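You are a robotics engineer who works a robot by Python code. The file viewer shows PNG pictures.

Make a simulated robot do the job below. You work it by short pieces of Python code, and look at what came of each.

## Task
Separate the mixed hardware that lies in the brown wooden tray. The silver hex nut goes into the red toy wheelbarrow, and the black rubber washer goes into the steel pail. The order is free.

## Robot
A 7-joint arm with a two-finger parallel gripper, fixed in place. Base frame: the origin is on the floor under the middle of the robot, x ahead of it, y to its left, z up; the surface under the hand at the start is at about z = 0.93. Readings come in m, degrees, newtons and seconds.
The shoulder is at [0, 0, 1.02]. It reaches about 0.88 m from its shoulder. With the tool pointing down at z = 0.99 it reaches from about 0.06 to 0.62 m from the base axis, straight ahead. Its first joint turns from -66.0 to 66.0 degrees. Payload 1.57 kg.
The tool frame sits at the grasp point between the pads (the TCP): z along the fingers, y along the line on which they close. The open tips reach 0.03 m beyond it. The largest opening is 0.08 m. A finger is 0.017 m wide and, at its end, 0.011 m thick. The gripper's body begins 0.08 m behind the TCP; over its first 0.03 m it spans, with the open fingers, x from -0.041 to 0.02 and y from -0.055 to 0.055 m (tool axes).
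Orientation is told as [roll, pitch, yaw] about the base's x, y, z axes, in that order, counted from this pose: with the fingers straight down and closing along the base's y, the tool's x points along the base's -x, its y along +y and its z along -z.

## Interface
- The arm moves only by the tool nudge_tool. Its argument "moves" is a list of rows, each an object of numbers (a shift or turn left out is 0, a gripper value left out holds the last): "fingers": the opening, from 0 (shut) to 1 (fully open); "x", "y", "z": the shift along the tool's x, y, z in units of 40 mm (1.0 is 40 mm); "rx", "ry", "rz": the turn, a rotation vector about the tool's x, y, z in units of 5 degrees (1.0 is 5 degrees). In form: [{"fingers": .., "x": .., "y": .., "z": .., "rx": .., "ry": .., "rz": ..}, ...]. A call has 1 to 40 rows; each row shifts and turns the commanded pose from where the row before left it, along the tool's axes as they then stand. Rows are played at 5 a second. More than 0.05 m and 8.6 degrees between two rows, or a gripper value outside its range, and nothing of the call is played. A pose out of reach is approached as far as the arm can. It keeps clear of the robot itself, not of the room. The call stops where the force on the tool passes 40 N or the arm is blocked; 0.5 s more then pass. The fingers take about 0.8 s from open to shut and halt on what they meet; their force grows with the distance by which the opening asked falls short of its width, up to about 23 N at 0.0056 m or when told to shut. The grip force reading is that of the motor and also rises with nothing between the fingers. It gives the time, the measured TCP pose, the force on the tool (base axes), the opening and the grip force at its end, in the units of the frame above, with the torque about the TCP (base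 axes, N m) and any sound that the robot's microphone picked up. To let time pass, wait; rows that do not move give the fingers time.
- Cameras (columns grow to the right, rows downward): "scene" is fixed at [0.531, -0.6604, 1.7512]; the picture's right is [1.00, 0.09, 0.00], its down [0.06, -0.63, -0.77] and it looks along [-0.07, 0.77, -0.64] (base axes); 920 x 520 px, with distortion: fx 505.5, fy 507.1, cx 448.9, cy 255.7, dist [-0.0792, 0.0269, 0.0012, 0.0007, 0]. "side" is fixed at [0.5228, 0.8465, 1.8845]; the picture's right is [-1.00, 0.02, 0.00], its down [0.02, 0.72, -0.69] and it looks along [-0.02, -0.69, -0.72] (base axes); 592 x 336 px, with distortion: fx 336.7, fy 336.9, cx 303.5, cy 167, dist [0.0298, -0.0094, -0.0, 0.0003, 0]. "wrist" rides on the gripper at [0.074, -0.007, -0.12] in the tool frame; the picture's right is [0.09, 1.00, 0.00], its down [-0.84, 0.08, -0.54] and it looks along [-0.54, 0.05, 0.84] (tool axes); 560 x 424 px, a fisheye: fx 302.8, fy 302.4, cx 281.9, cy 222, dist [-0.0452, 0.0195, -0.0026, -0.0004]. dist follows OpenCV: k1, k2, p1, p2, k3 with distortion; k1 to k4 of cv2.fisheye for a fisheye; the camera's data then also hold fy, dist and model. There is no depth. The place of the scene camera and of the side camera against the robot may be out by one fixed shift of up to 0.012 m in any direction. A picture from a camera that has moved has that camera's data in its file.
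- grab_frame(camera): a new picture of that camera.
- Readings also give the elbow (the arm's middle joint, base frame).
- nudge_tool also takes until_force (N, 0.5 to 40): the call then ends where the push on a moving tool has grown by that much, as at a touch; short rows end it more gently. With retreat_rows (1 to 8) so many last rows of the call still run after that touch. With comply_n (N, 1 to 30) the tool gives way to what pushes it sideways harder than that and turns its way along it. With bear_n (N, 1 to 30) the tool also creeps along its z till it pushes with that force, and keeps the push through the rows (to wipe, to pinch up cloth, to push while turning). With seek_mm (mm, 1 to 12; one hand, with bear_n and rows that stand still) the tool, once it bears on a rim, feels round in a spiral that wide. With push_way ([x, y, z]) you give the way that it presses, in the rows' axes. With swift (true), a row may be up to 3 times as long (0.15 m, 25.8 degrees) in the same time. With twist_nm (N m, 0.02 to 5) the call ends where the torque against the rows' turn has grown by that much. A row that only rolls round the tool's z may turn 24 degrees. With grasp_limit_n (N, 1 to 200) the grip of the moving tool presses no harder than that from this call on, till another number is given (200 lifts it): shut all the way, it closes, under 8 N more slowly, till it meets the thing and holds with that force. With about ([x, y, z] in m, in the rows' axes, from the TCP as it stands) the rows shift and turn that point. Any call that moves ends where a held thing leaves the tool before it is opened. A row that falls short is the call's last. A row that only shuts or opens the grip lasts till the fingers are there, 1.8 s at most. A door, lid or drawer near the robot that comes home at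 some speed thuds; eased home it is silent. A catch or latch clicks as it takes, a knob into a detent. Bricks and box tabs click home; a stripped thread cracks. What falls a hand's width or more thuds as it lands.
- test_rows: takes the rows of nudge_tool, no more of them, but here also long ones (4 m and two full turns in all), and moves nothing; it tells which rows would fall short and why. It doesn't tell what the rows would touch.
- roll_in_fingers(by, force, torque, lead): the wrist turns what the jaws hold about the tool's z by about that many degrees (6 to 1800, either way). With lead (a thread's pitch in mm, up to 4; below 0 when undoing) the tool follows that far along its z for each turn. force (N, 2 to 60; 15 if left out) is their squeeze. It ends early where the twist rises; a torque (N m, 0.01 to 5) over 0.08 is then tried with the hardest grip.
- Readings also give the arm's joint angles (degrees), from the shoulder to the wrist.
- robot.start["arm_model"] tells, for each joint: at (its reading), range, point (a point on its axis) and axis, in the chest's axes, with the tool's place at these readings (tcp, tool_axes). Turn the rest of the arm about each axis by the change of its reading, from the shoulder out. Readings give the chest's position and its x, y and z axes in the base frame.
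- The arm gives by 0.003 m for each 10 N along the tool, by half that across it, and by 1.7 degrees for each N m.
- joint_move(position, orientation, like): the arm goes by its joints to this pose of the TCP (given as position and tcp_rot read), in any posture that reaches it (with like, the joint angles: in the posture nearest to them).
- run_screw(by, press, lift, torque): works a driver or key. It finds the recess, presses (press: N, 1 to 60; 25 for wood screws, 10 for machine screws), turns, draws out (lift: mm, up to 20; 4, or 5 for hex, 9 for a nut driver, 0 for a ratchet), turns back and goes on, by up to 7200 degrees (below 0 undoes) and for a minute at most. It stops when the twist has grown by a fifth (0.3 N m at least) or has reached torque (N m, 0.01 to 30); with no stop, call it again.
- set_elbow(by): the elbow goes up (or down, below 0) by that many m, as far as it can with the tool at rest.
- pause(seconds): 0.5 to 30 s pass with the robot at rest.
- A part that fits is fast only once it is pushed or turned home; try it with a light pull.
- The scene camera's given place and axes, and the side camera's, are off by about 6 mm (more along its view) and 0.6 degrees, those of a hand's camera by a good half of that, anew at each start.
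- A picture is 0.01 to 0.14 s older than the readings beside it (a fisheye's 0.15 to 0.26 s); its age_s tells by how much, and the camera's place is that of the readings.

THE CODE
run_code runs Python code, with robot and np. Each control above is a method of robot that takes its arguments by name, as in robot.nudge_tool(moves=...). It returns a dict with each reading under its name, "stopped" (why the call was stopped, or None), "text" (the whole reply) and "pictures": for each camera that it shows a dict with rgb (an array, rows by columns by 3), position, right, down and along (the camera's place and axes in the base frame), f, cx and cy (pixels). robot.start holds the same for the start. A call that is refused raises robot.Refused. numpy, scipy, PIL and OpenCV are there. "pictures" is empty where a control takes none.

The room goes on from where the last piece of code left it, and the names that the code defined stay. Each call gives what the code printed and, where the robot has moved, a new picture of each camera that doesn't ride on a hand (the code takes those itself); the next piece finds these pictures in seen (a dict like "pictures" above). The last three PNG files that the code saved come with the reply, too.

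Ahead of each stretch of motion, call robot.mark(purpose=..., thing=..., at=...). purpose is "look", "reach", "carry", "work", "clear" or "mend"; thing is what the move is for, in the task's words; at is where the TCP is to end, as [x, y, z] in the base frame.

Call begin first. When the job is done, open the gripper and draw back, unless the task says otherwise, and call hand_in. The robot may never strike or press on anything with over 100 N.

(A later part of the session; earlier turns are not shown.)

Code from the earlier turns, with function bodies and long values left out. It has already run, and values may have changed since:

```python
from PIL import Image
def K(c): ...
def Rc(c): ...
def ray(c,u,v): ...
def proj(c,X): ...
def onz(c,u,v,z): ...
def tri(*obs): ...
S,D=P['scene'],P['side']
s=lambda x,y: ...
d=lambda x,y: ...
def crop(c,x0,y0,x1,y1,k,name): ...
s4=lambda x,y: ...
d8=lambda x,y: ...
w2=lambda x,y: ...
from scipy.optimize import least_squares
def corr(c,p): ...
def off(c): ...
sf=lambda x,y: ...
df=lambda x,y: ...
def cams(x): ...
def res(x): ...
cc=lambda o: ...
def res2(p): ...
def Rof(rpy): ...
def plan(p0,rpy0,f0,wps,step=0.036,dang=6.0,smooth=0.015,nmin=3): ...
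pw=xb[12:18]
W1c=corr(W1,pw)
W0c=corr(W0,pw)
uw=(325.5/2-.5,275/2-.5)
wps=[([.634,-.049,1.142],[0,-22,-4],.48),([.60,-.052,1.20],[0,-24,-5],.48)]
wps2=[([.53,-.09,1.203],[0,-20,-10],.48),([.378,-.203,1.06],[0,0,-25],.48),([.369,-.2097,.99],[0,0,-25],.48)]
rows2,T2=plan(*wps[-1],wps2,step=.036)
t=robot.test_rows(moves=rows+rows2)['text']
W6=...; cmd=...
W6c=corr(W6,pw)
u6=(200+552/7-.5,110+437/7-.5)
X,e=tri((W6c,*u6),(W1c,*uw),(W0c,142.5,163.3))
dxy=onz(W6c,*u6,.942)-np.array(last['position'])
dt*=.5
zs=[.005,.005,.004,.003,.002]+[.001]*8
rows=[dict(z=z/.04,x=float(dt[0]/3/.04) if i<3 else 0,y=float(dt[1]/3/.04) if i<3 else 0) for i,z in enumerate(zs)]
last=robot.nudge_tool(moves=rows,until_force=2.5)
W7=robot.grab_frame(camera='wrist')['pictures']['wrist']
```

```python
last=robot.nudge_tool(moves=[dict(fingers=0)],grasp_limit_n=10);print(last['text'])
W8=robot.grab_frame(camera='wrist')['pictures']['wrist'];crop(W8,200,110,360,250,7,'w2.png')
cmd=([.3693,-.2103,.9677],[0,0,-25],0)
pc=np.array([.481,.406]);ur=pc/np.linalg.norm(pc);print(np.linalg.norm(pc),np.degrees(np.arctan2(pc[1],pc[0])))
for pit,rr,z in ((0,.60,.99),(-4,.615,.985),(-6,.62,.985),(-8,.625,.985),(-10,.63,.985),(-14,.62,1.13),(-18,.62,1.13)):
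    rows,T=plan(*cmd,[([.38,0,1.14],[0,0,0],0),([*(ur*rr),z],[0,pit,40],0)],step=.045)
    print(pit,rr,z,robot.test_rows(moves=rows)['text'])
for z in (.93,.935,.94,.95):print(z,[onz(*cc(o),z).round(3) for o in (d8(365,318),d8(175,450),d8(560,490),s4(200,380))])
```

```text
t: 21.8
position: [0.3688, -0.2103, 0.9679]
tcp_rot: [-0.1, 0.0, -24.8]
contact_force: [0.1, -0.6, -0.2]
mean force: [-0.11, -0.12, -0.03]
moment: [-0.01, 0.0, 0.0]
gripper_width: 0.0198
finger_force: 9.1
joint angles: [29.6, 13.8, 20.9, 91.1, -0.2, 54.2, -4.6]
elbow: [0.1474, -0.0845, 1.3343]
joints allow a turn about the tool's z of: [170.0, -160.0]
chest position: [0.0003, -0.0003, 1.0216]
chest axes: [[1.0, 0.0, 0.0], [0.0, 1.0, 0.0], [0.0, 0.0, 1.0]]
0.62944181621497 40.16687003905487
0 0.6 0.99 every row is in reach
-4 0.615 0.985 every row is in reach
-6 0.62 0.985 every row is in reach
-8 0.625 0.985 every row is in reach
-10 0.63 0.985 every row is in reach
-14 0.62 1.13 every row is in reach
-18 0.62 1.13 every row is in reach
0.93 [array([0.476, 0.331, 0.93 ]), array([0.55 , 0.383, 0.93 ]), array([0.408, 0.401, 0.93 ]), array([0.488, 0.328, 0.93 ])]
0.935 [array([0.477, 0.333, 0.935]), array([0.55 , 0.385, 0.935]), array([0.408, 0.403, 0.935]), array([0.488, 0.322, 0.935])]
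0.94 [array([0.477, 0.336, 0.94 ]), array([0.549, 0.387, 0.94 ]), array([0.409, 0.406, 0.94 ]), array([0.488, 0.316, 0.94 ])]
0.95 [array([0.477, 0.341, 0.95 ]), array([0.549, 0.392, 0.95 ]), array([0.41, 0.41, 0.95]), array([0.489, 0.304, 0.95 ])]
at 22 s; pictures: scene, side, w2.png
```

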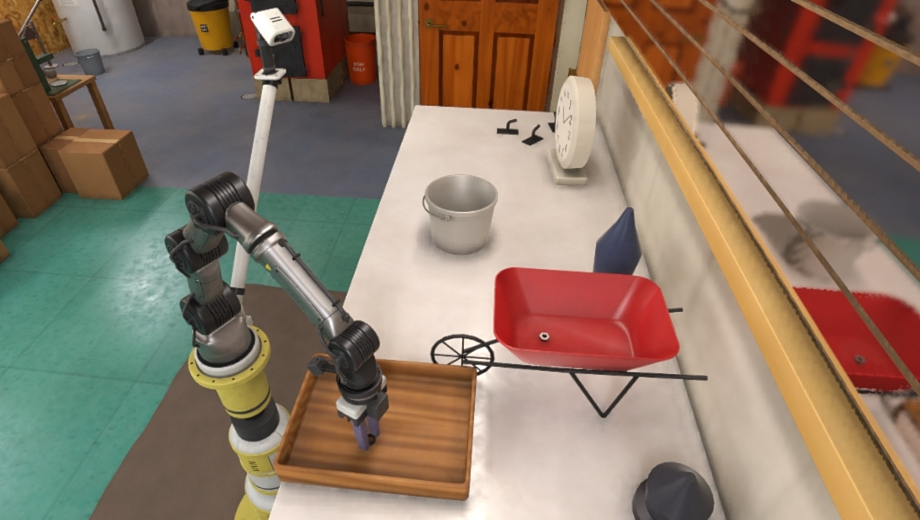

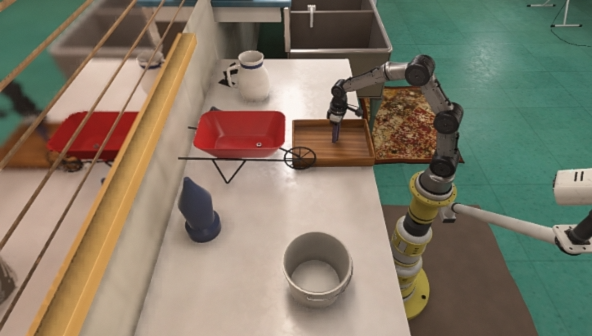

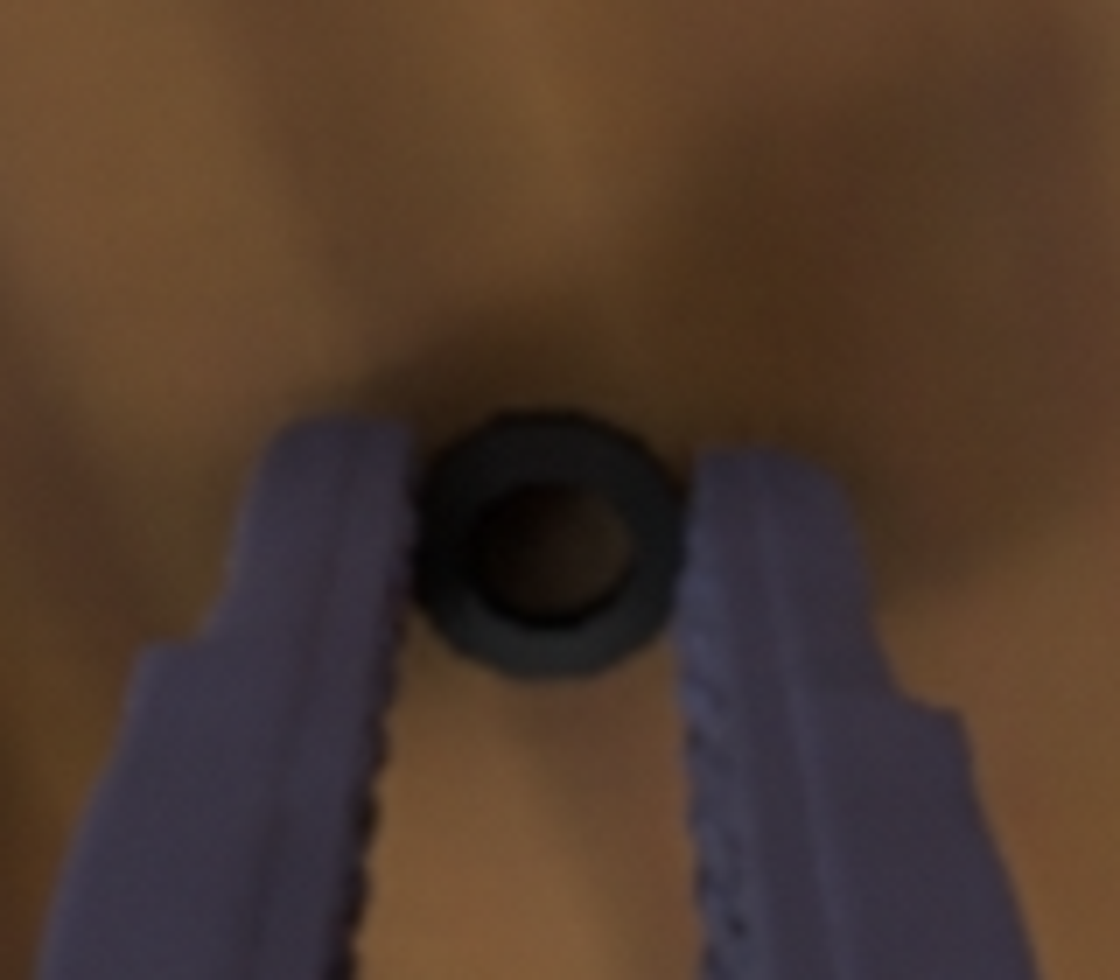

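```python
robot.mark(purpose='carry',thing='black rubber washer',at=[float(ur[0]*.62),float(ur[1]*.62),.982])
wps=[([.371,-.206,1.03],[0,0,-24],0),([.385,-.12,1.105],[0,-2,-14],0),([.435,.25,1.13],[0,-11,28],0),([.458,.380,1.128],[0,-14,39],0),([*(ur*.615),1.065],[0,-11,40],0)]
rows,T=plan(*cmd,wps,step=.036)
t=robot.test_rows(moves=rows)['text'];print(len(rows),t)
if 'every row is in reach' in t:
    last=robot.nudge_tool(moves=rows);print(last['text']);cmd=wps[-1]
    W9=robot.grab_frame(camera='wrist')['pictures']['wrist'];crop(W9,0,0,560,424,2,'w.png')
```

```text
23 every row is in reach
t: 24.0
position: [0.3905, -0.078, 1.1089]
tcp_rot: [0.3, -2.9, -9.3]
contact_force: [0.0, -0.8, -0.5]
moment: [0.05, 0.06, 0.0]
gripper_width: 0.0008
finger_force: 0.0
joint angles: [11.5, 5.3, 11.8, 86.8, 0.3, 73.3, -2.3]
elbow: [0.0981, -0.0186, 1.3713]
joints allow a turn about the tool's z of: [170.0, -170.0]
chest position: [0.0003, -0.0003, 1.0216]
chest axes: [[1.0, 0.0, 0.0], [0.0, 1.0, 0.0], [0.0, 0.0, 1.0]]
stopped in row 8: the held thing left the tool; the commanded pose is now the measured one
at 24 s; pictures: scene, side, w.png
```

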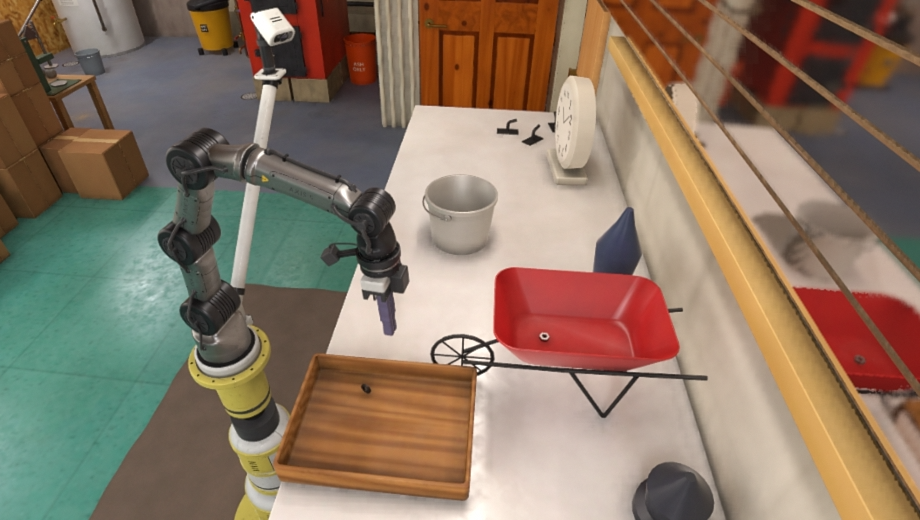

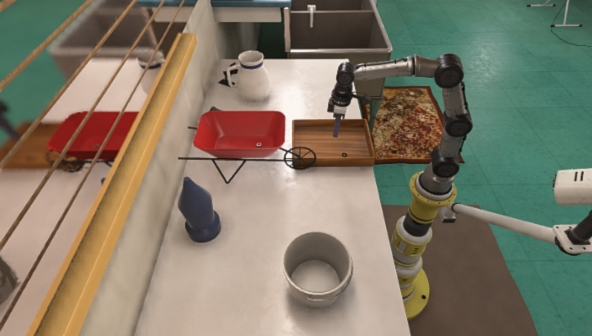

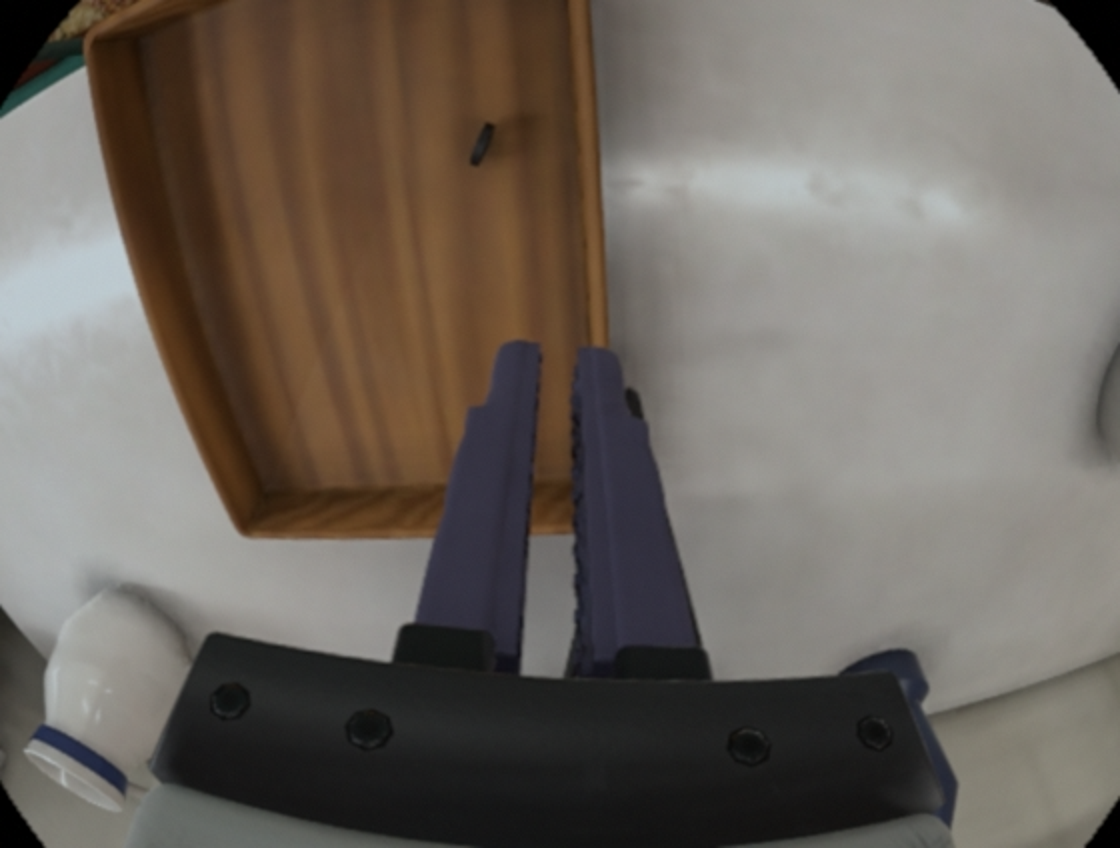

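```python
cmd=(list(last['position']),list(last['tcp_rot']),0)
robot.mark(purpose='mend',thing='black rubber washer',at=list(last['position']))
last=robot.pause(seconds=1.0);print(last['text'])
W10=robot.grab_frame(camera='wrist')['pictures']['wrist'];crop(W10,0,0,560,424,2,'w.png')
S10=robot.grab_frame(camera='scene')['pictures']['scene'];crop(S10,260,330,520,510,5,'s.png')
D10=robot.grab_frame(camera='side')['pictures']['side'];crop(D10,170,90,400,200,6,'d.png')
```

```text
t: 25.0
position: [0.3905, -0.078, 1.1089]
tcp_rot: [0.3, -2.9, -9.4]
contact_force: [0.0, 1.3, 0.1]
mean force: [-0.15, 0.01, 0.1]
moment: [-0.01, 0.0, -0.01]
gripper_width: 0.0008
finger_force: 0.1
joint angles: [11.5, 5.3, 11.8, 86.8, 0.3, 73.4, -2.3]
elbow: [0.0981, -0.0186, 1.3713]
chest position: [0.0003, -0.0003, 1.0216]
chest axes: [[1.0, 0.0, 0.0], [0.0, 1.0, 0.0], [0.0, 0.0, 1.0]]
at 25 s; pictures: scene, side, w.png, s.png, d.png
```

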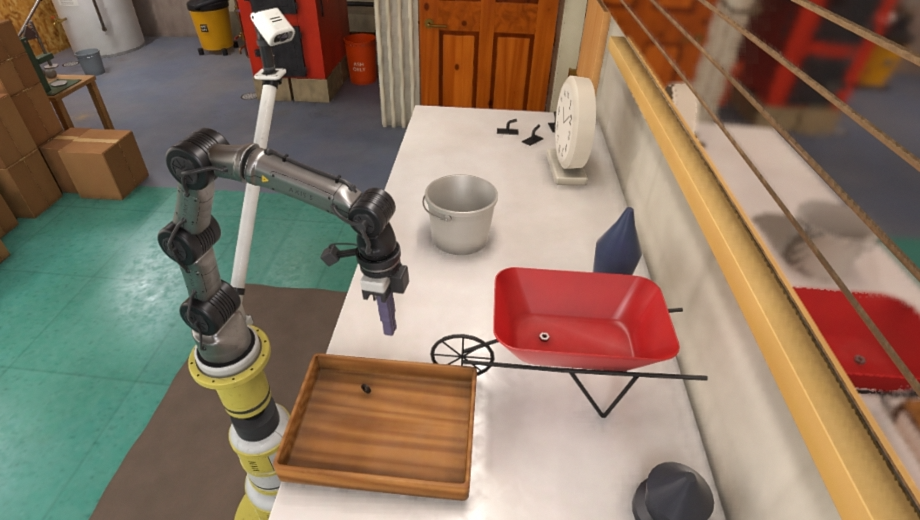

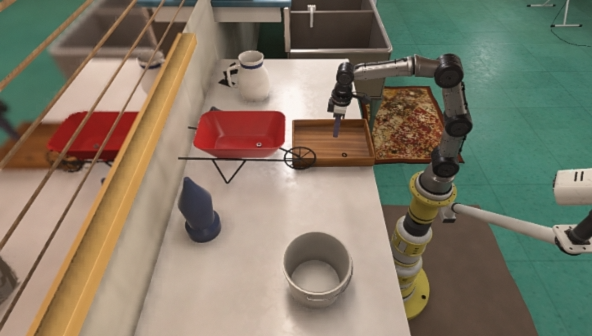

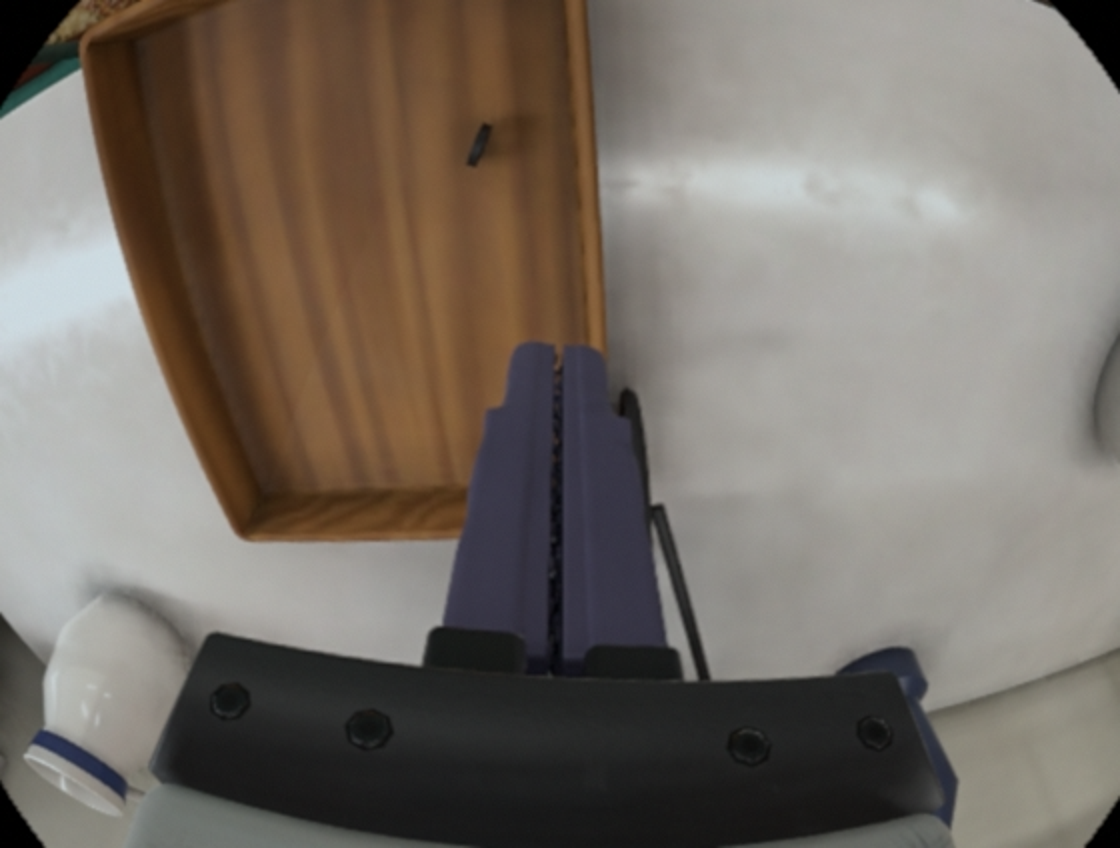

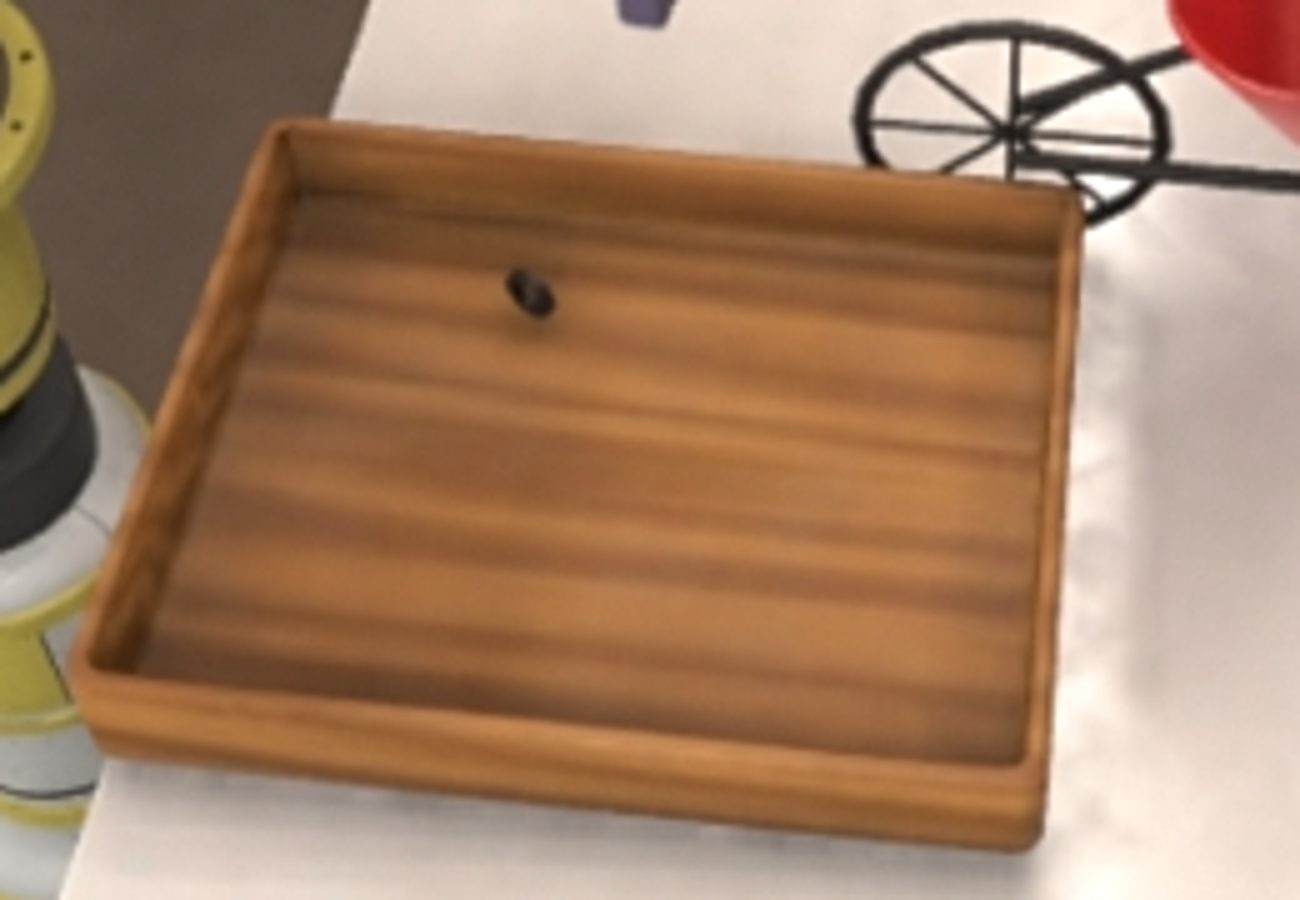

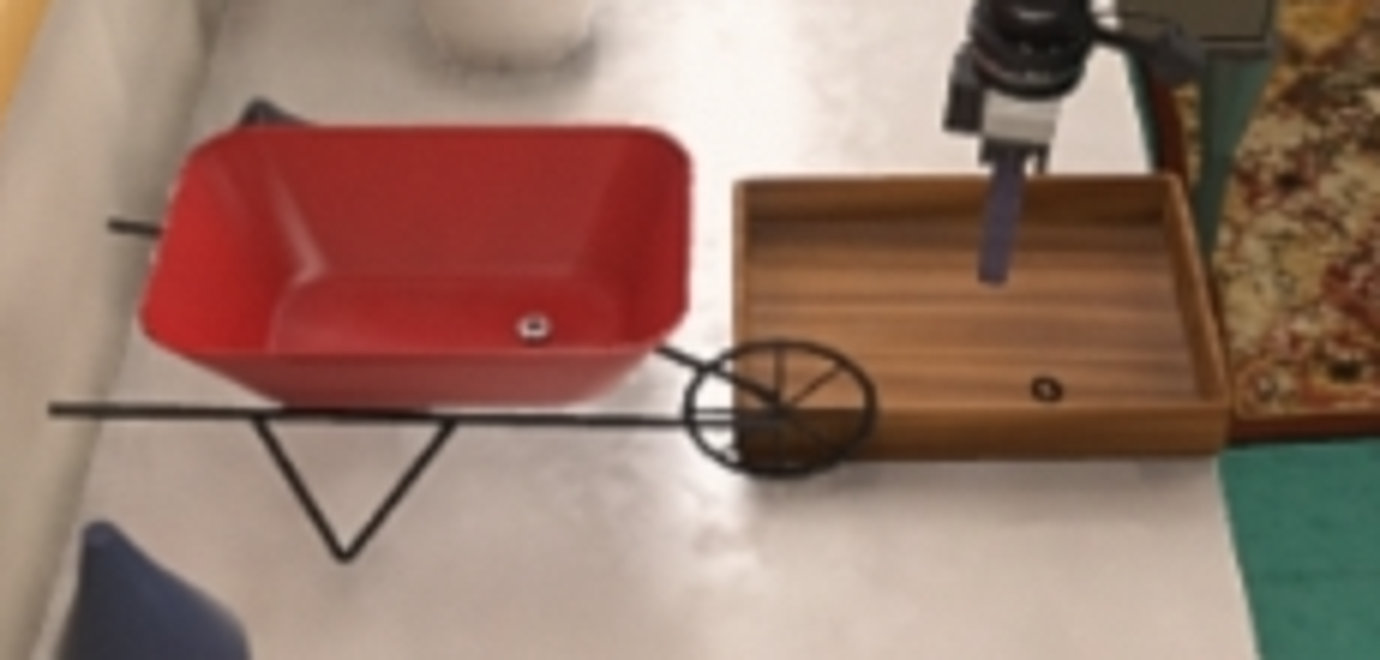

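```python
W10c=corr(W10,pw)
def blob(c,x0,y0,x1,y1,th):
    a=c['rgb'][y0:y1,x0:x1].astype(float); m=(a[...,0]-a[...,2]<th)&(a[...,0]<80)
    ys,xs=np.nonzero(m); return np.c_[xs+x0,ys+y0]
b=blob(W10,225,55,255,90,30);print(len(b),b.mean(0))
X,e=tri((W10c,*b.mean(0)),cc(s(530,292)),cc(d(1046,389)));print(X,e)
pts=np.array([onz(W10c,u,v,X[2])[:2] for u,v in b]);ev,evec=np.linalg.eigh(np.cov(pts.T));print(pts.mean(0),np.sqrt(ev*12),np.degrees(np.arctan2(evec[1,1],evec[0,1])))
crop(W10,215,48,265,98,16,'w2.png')
```

```text
133 [239.2406015   72.17293233]
[ 0.3415 -0.1106  0.9499] [0.0009, 0.0004, 0.0006]
[ 0.34073179 -0.11089267] [0.00586576 0.01871935] 152.75236312185382
at 25 s; pictures: w2.png
```

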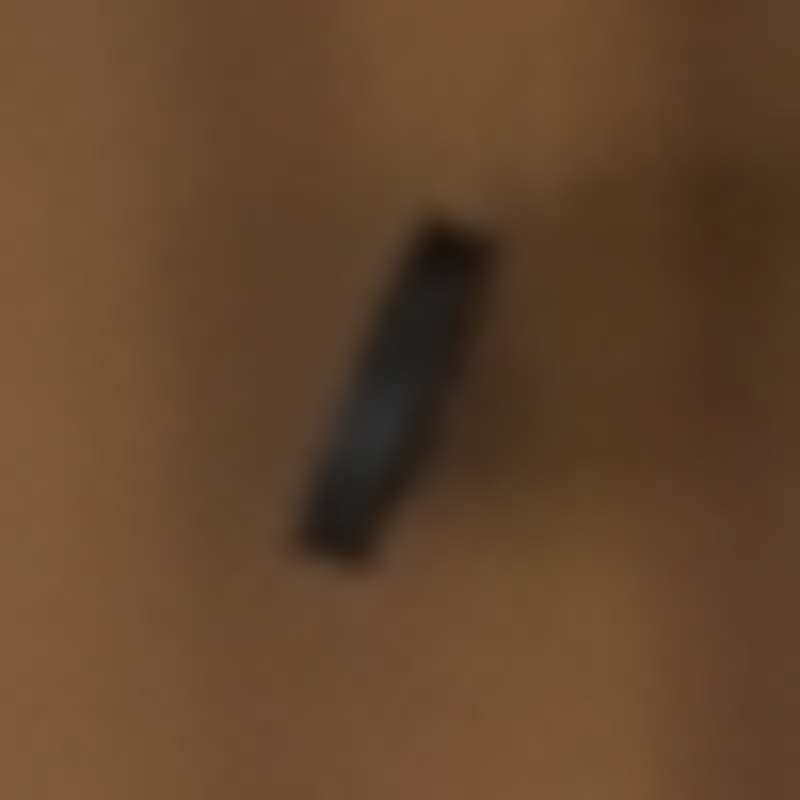

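```python
robot.mark(purpose='mend',thing='black rubber washer',at=[.341,-.111,.971])
wps=[([.347,-.107,1.04],[0,0,-27],.33),([.341,-.111,1.005],[0,0,-27],.33)]
rows,T=plan(*cmd,wps,step=.028)
last=robot.nudge_tool(moves=rows);print(last['text']);cmd=wps[-1]
W11=robot.grab_frame(camera='wrist')['pictures']['wrist'];crop(W11,200,110,360,250,7,'w2.png')
W11c=corr(W11,pw);b=blob(W11,265,140,295,200,22);print(len(b),b.mean(0))
pts=np.array([onz(W11c,u,v,.949)[:2] for u,v in b]);ev,evec=np.linalg.eigh(np.cov(pts.T));print(pts.mean(0),np.sqrt(ev*12),np.degrees(np.arctan2(evec[1,1],evec[0,1])))
```

```text
t: 26.7
position: [0.3403, -0.1122, 1.0069]
tcp_rot: [-0.3, 0.0, -27.1]
contact_force: [0.6, -0.3, -0.2]
moment: [-0.02, -0.03, -0.02]
gripper_width: 0.0263
finger_force: 0.1
joint angles: [18.0, 1.1, 21.4, 101.1, -0.3, 56.5, 9.1]
elbow: [0.0964, -0.0321, 1.3629]
joints allow a turn about the tool's z of: [160.0, -180.0]
chest position: [0.0003, -0.0003, 1.0216]
chest axes: [[1.0, 0.0, 0.0], [0.0, 1.0, 0.0], [0.0, 0.0, 1.0]]
199 [281.35175879 167.41708543]
[ 0.33942043 -0.11085617] [0.00408146 0.02010115] 153.48065159254458
at 27 s; pictures: scene, side, w2.png
```

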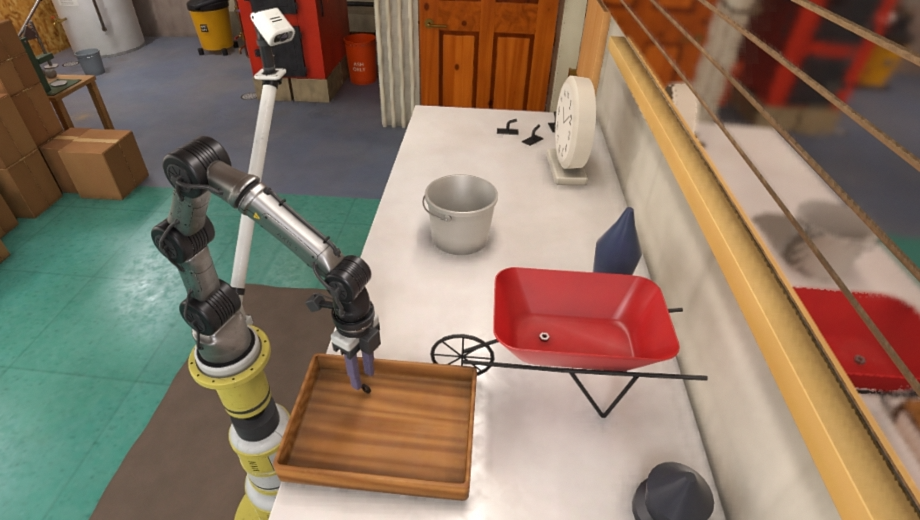

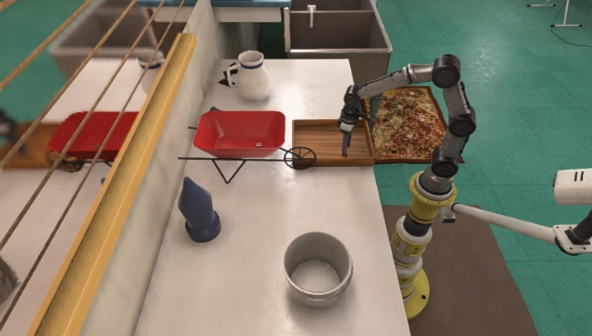

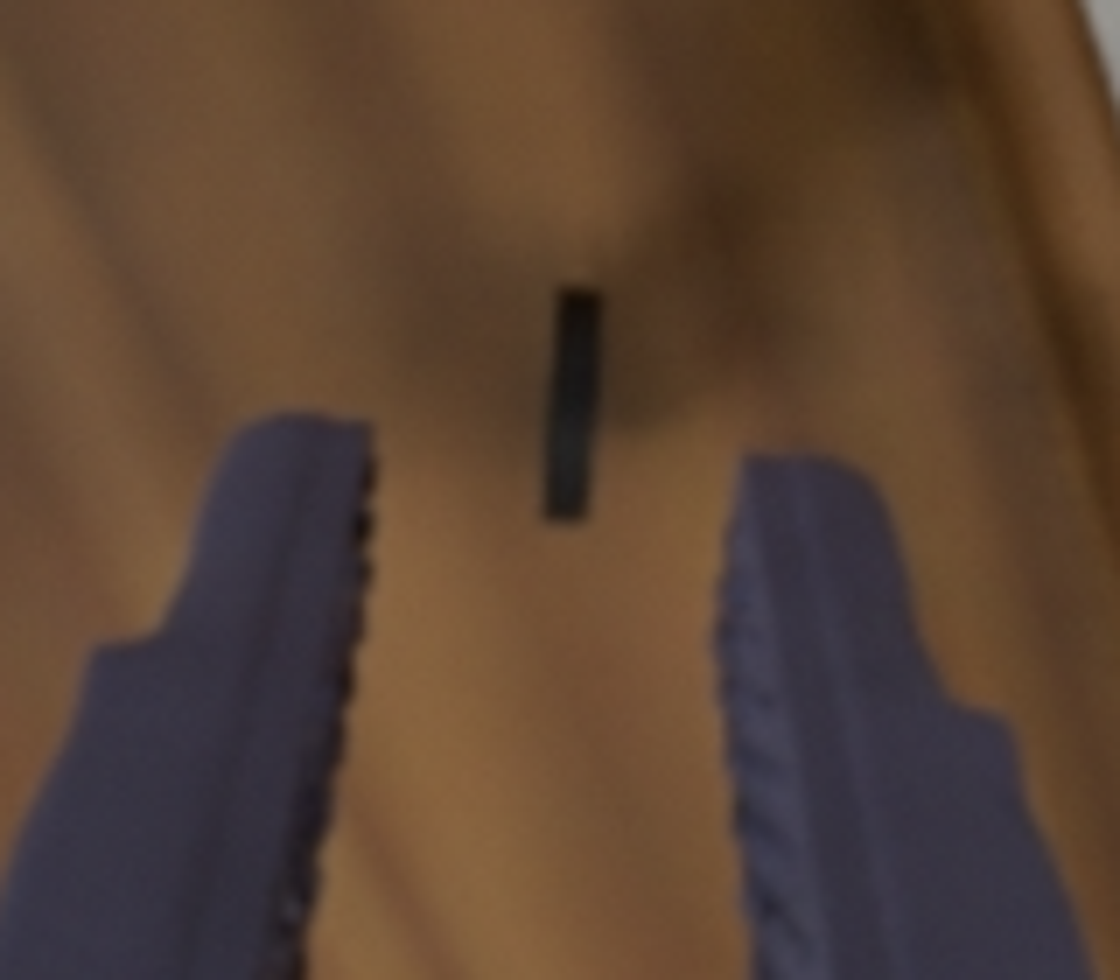

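```python
wps=[([.340,-.1106,.9715],[0,0,-27],.28)]
rows,T=plan(*cmd,wps,step=.02)
last=robot.nudge_tool(moves=rows);print(last['text']);cmd=wps[-1]
if not last['stopped']:
    last=robot.nudge_tool(moves=[dict(fingers=0)],grasp_limit_n=16);print(last['text']);cmd=(cmd[0],cmd[1],0)
W12=robot.grab_frame(camera='wrist')['pictures']['wrist'];crop(W12,200,110,360,250,7,'w2.png')
```

```text
t: 27.8
position: [0.3383, -0.1111, 0.9726]
tcp_rot: [-0.2, 0.1, -26.9]
contact_force: [-0.3, 0.7, -0.2]
moment: [0.03, 0.02, -0.01]
gripper_width: 0.023
finger_force: 0.0
joint angles: [18.0, 2.1, 24.4, 103.2, -0.4, 50.4, 9.2]
elbow: [0.1099, -0.0345, 1.3549]
joints allow a turn about the tool's z of: [160.0, -180.0]
chest position: [0.0003, -0.0003, 1.0216]
chest axes: [[1.0, 0.0, 0.0], [0.0, 1.0, 0.0], [0.0, 0.0, 1.0]]
t: 29.3
position: [0.3383, -0.1112, 0.9727]
tcp_rot: [-0.2, 0.1, -26.9]
contact_force: [-0.3, 0.0, 0.2]
mean force: [0.08, -0.12, 0.11]
moment: [0.0, -0.04, -0.02]
gripper_width: 0.0037
finger_force: 13.8
joint angles: [18.0, 2.1, 24.4, 103.2, -0.4, 50.4, 9.2]
elbow: [0.1099, -0.0345, 1.3549]
joints allow a turn about the tool's z of: [160.0, -180.0]
chest position: [0.0003, -0.0003, 1.0216]
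chest axes: [[1.0, 0.0, 0.0], [0.0, 1.0, 0.0], [0.0, 0.0, 1.0]]
at 29 s; pictures: scene, side, w2.png
```

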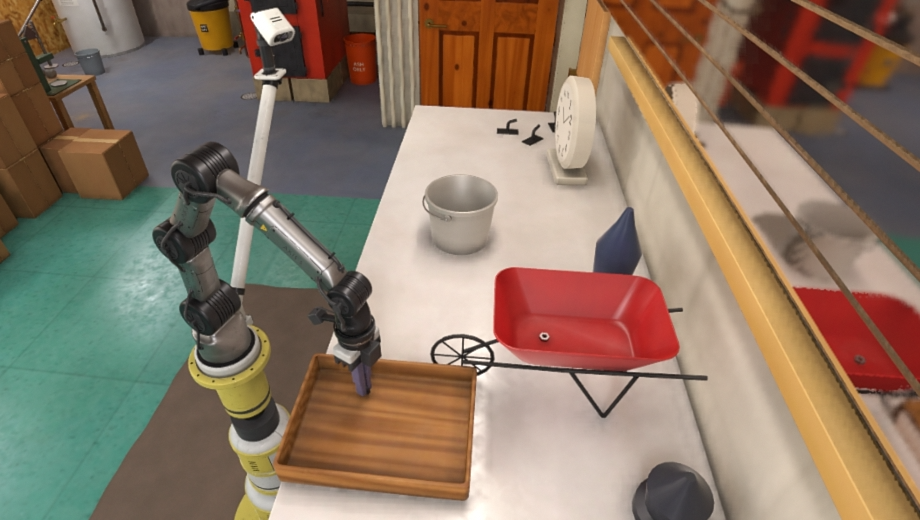

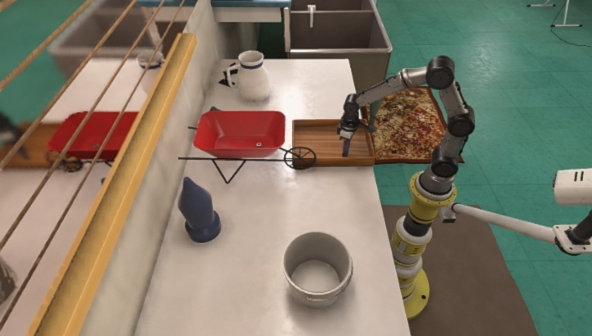

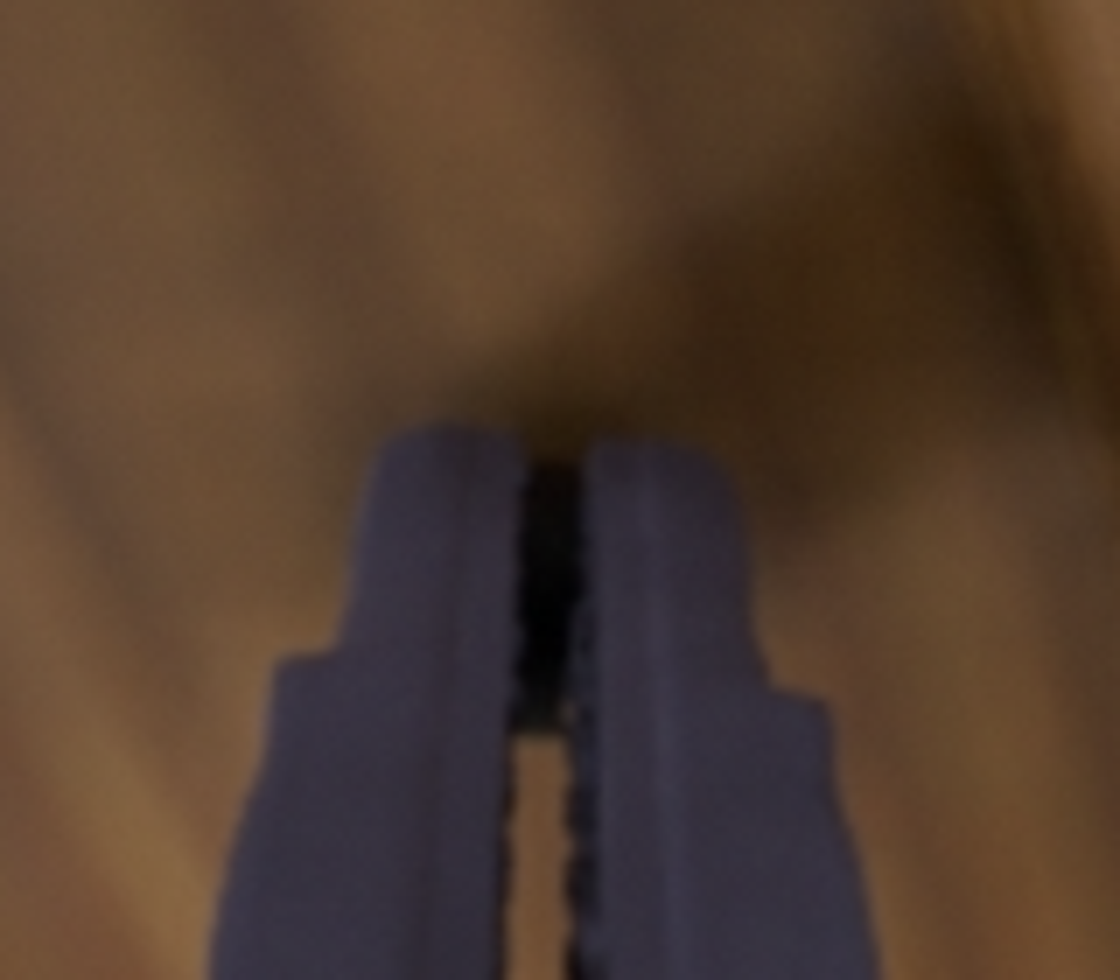

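```python
robot.mark(purpose='carry',thing='black rubber washer',at=[float(ur[0]*.62),float(ur[1]*.62),.982])
wps=[([.342,-.108,1.04],[0,0,-26],0),([.36,-.03,1.095],[0,-2,-14],0),([.432,.26,1.132],[0,-11,27],0),([.458,.380,1.13],[0,-14,39],0),([*(ur*.615),1.065],[0,-11,40],0)]
rows,T=plan(*cmd,wps,step=.034)
t=robot.test_rows(moves=rows)['text'];print(len(rows),t)
if 'every row is in reach' in t:
    last=robot.nudge_tool(moves=rows);print(last['text']);cmd=wps[-1]
    W9=robot.grab_frame(camera='wrist')['pictures']['wrist'];crop(W9,0,0,560,424,2,'w.png')
```

```text
22 every row is in reach
t: 34.1
position: [0.4691, 0.3969, 1.0646]
tcp_rot: [0.1, -11.2, 39.9]
contact_force: [-0.4, -0.2, -0.1]
moment: [0.0, 0.01, -0.02]
gripper_width: 0.0037
finger_force: 14.0
joint angles: [-40.2, 42.9, 3.9, 45.0, 0.1, 77.0, 0.3]
elbow: [0.2132, 0.1818, 1.2601]
joints allow a turn about the tool's z of: [170.0, -170.0]
chest position: [0.0003, -0.0003, 1.0216]
chest axes: [[1.0, 0.0, 0.0], [0.0, 1.0, 0.0], [0.0, 0.0, 1.0]]
at 34 s; pictures: scene, side, w.png
```

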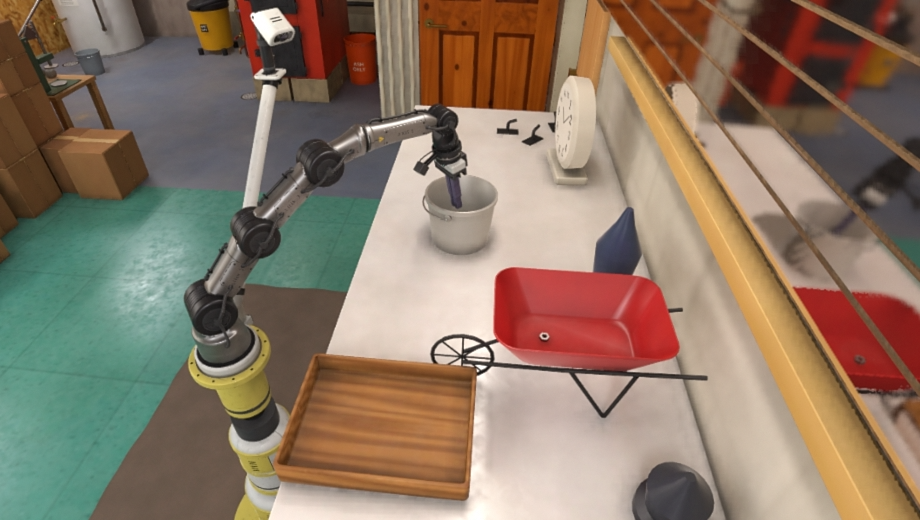

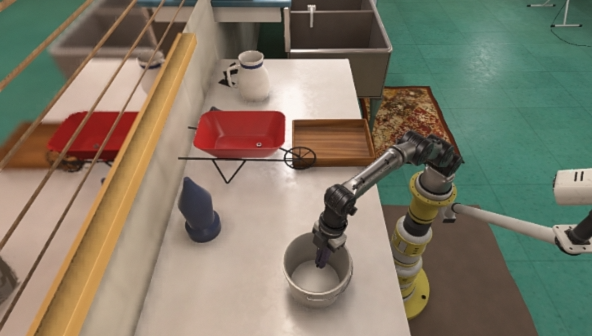

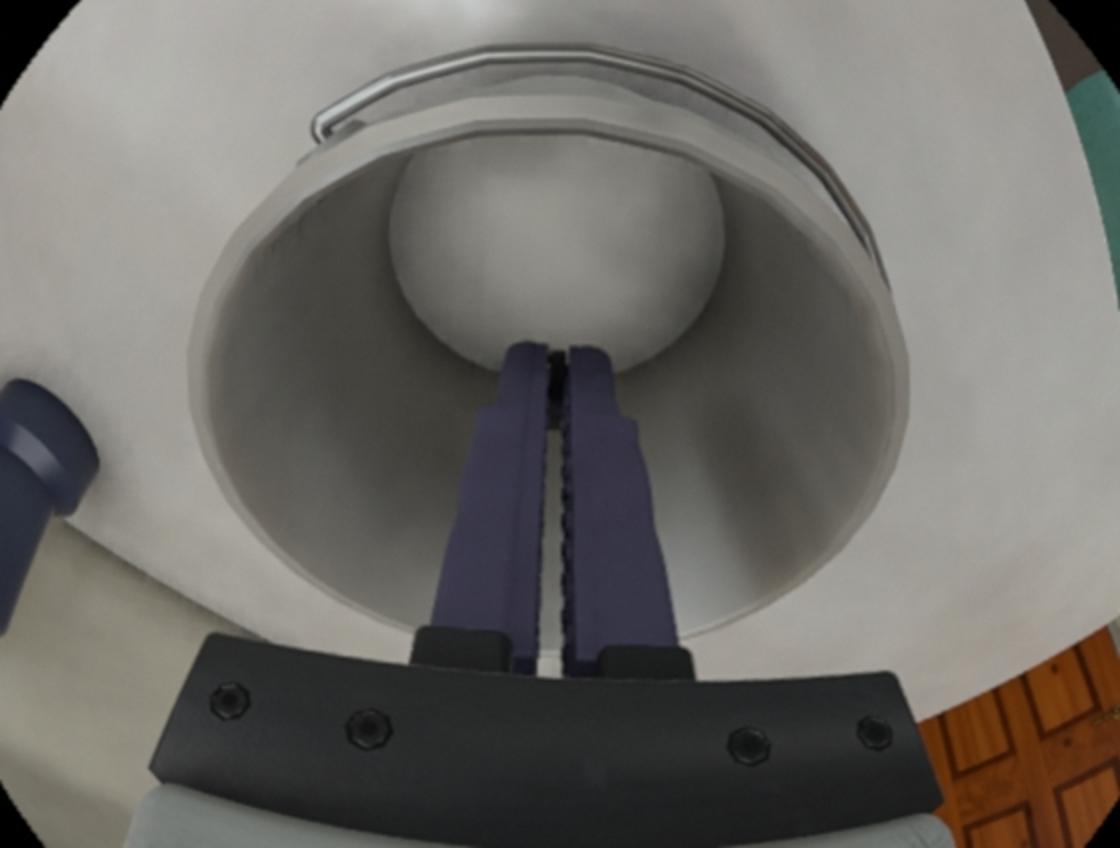

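```python
W9c=corr(W9,pw)
def circ(px,z):
    q=np.array([onz(W9c,x/2-.5,y/2-.5,z)[:2] for x,y in px])
    r=least_squares(lambda p:np.linalg.norm(q-p[:2],axis=1)-p[2],[.48,.4,.08]);return r.x.round(4),np.abs(r.fun).max().round(4)
inner=[(540,133),(390,155),(260,245),(208,370),(250,515),(350,600),(760,603),(860,510),(893,380),(850,262),(700,163)]
fl=[(410,160),(389,235),(410,310),(480,366),(640,366),(700,312),(725,235),(712,180)]
for z in (1.06,1.067,1.075):print(z,circ(inner,z))
for z in (.93,.935,.94,.95):print(z,circ(fl,z))
for pit,rr,z in ((-4,.618,.982),(-5,.62,.982)):
    p=np.r_[ur*rr,z];R=Rof([0,pit,40])
    for nm,q in (('cam',[.074,-.007,-.12]),('b1',[.02,.055,-.08]),('b2',[.02,-.055,-.08]),('b3',[-.041,.055,-.08]),('b4',[-.041,-.055,-.08])):
        X=p+R@q;print(pit,nm,round(np.linalg.norm(X[:2]-pc),3),round(X[2],3))
```

```text
1.06 (array([0.4883, 0.4131, 0.0944]), np.float64(0.0014))
1.067 (array([0.4823, 0.4078, 0.0881]), np.float64(0.0013))
1.075 (array([0.4755, 0.4017, 0.0809]), np.float64(0.0012))
0.93 (array([0.4833, 0.4071, 0.073 ]), np.float64(0.0007))
0.935 (array([0.4815, 0.4055, 0.0714]), np.float64(0.0006))
0.94 (array([0.4797, 0.4039, 0.0699]), np.float64(0.0006))
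0.95 (array([0.4761, 0.4008, 0.0668]), np.float64(0.0006))
-4 cam 0.094 1.097
-4 b1 0.066 1.06
-4 b2 0.066 1.06
-4 b3 0.06 1.065
-4 b4 0.06 1.065
-5 cam 0.094 1.095
-5 b1 0.066 1.06
-5 b2 0.066 1.06
-5 b3 0.06 1.065
-5 b4 0.06 1.065
at 34 s; pictures: none, as the robot has not moved
```

```python
wps=[([*(ur*.619),.979],[0,-4,40],0)]
rows,T=plan(*cmd,wps,step=.018)
t=robot.test_rows(moves=rows)['text'];print(len(rows),t)
if 'every row is in reach' in t:
    last=robot.nudge_tool(moves=rows);print(last['text']);cmd=wps[-1]
    if not last['stopped']:
        robot.mark(purpose='clear',thing='black rubber washer',at=[float(ur[0]*.55),float(ur[1]*.55),1.19])
        last=robot.nudge_tool(moves=[dict(fingers=.45)]);print(last['text']);cmd=(cmd[0],cmd[1],.45)
    W13=robot.grab_frame(camera='wrist')['pictures']['wrist'];crop(W13,0,0,560,424,2,'w.png')
```

```text
7 every row is in reach
t: 35.8
position: [0.4725, 0.3997, 0.9774]
tcp_rot: [-0.1, -4.1, 40.0]
contact_force: [-0.7, 0.5, 0.2]
moment: [0.06, 0.03, -0.01]
gripper_width: 0.0037
finger_force: 14.0
joint angles: [-40.2, 50.2, 6.0, 43.2, -0.1, 76.4, 0.2]
elbow: [0.2376, 0.203, 1.2168]
joints allow a turn about the tool's z of: [170.0, -170.0]
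chest position: [0.0003, -0.0003, 1.0216]
chest axes: [[1.0, 0.0, 0.0], [0.0, 1.0, 0.0], [0.0, 0.0, 1.0]]
t: 36.6
position: [0.4728, 0.3997, 0.9777]
tcp_rot: [0.1, -3.8, 39.9]
contact_force: [-0.2, -0.6, -0.1]
mean force: [0.04, -0.32, 0.37]
moment: [-0.03, 0.0, -0.01]
gripper_width: 0.0357
finger_force: 0.1
joint angles: [-40.1, 50.8, 5.6, 42.5, 0.2, 77.3, 0.1]
elbow: [0.239, 0.2032, 1.2145]
joints allow a turn about the tool's z of: [170.0, -170.0]
chest position: [0.0003, -0.0003, 1.0216]
chest axes: [[1.0, 0.0, 0.0], [0.0, 1.0, 0.0], [0.0, 0.0, 1.0]]
at 37 s; pictures: scene, side, w.png
```

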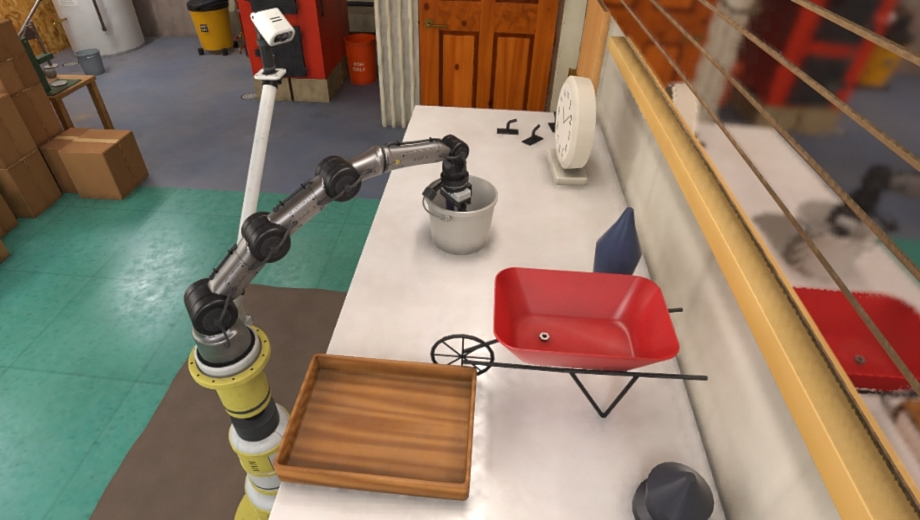

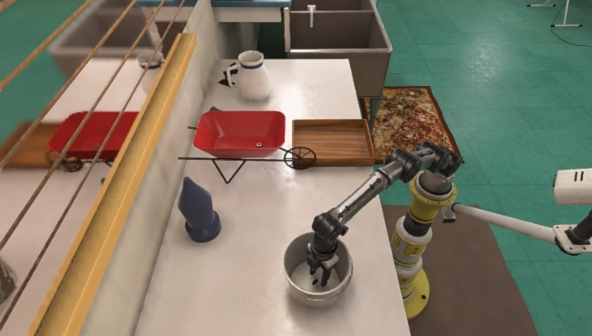

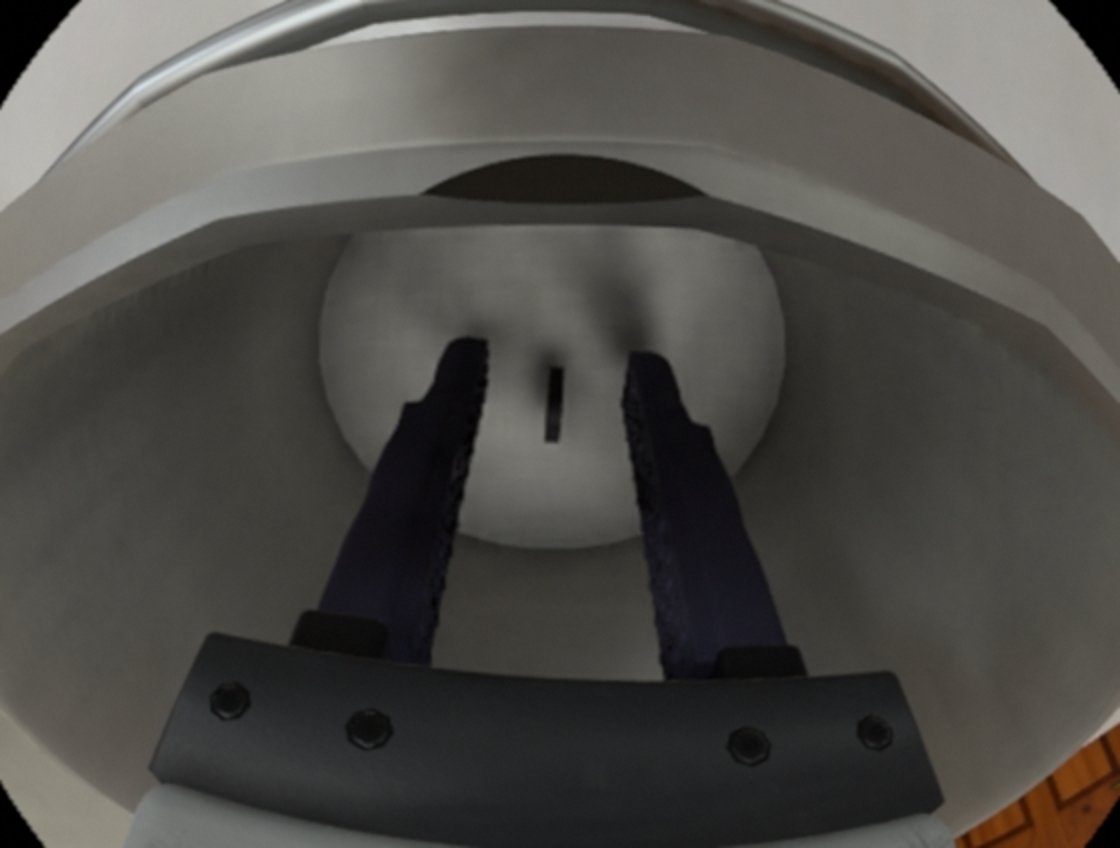

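```python
wps=[([*(ur*.615),1.065],[0,-11,40],.45),([*(ur*.597),1.13],[0,-14,40],.7),([*(ur*.55),1.19],[0,-14,40],1)]
rows,T=plan(*cmd,wps,step=.032)
t=robot.test_rows(moves=rows)['text'];print(len(rows),t)
if 'every row is in reach' in t:
    last=robot.nudge_tool(moves=rows);print(last['text']);cmd=wps[-1]
W14=robot.grab_frame(camera='wrist')['pictures']['wrist'];crop(W14,0,0,560,424,2,'w.png')
D14=robot.grab_frame(camera='side')['pictures']['side'];crop(D14,170,100,400,320,4,'d.png')
S14=robot.grab_frame(camera='scene')['pictures']['scene']
Image.fromarray(np.clip(np.abs(S14['rgb'].astype(int)-S['rgb'])*3,0,255).astype('uint8')).save('diff.png')
```

```text
10 every row is in reach
t: 39.1
position: [0.4215, 0.3534, 1.1894]
tcp_rot: [0.0, -13.9, 40.0]
contact_force: [0.3, 0.2, 0.1]
moment: [0.0, 0.02, 0.0]
gripper_width: 0.0775
finger_force: 0.0
joint angles: [-40.1, 31.3, 0.1, 47.5, -0.1, 87.1, 0.1]
elbow: [0.1648, 0.1384, 1.3244]
joints allow a turn about the tool's z of: [170.0, -170.0]
chest position: [0.0003, -0.0003, 1.0216]
chest axes: [[1.0, 0.0, 0.0], [0.0, 1.0, 0.0], [0.0, 0.0, 1.0]]
at 39 s; pictures: scene, side, w.png, d.png, diff.png
```

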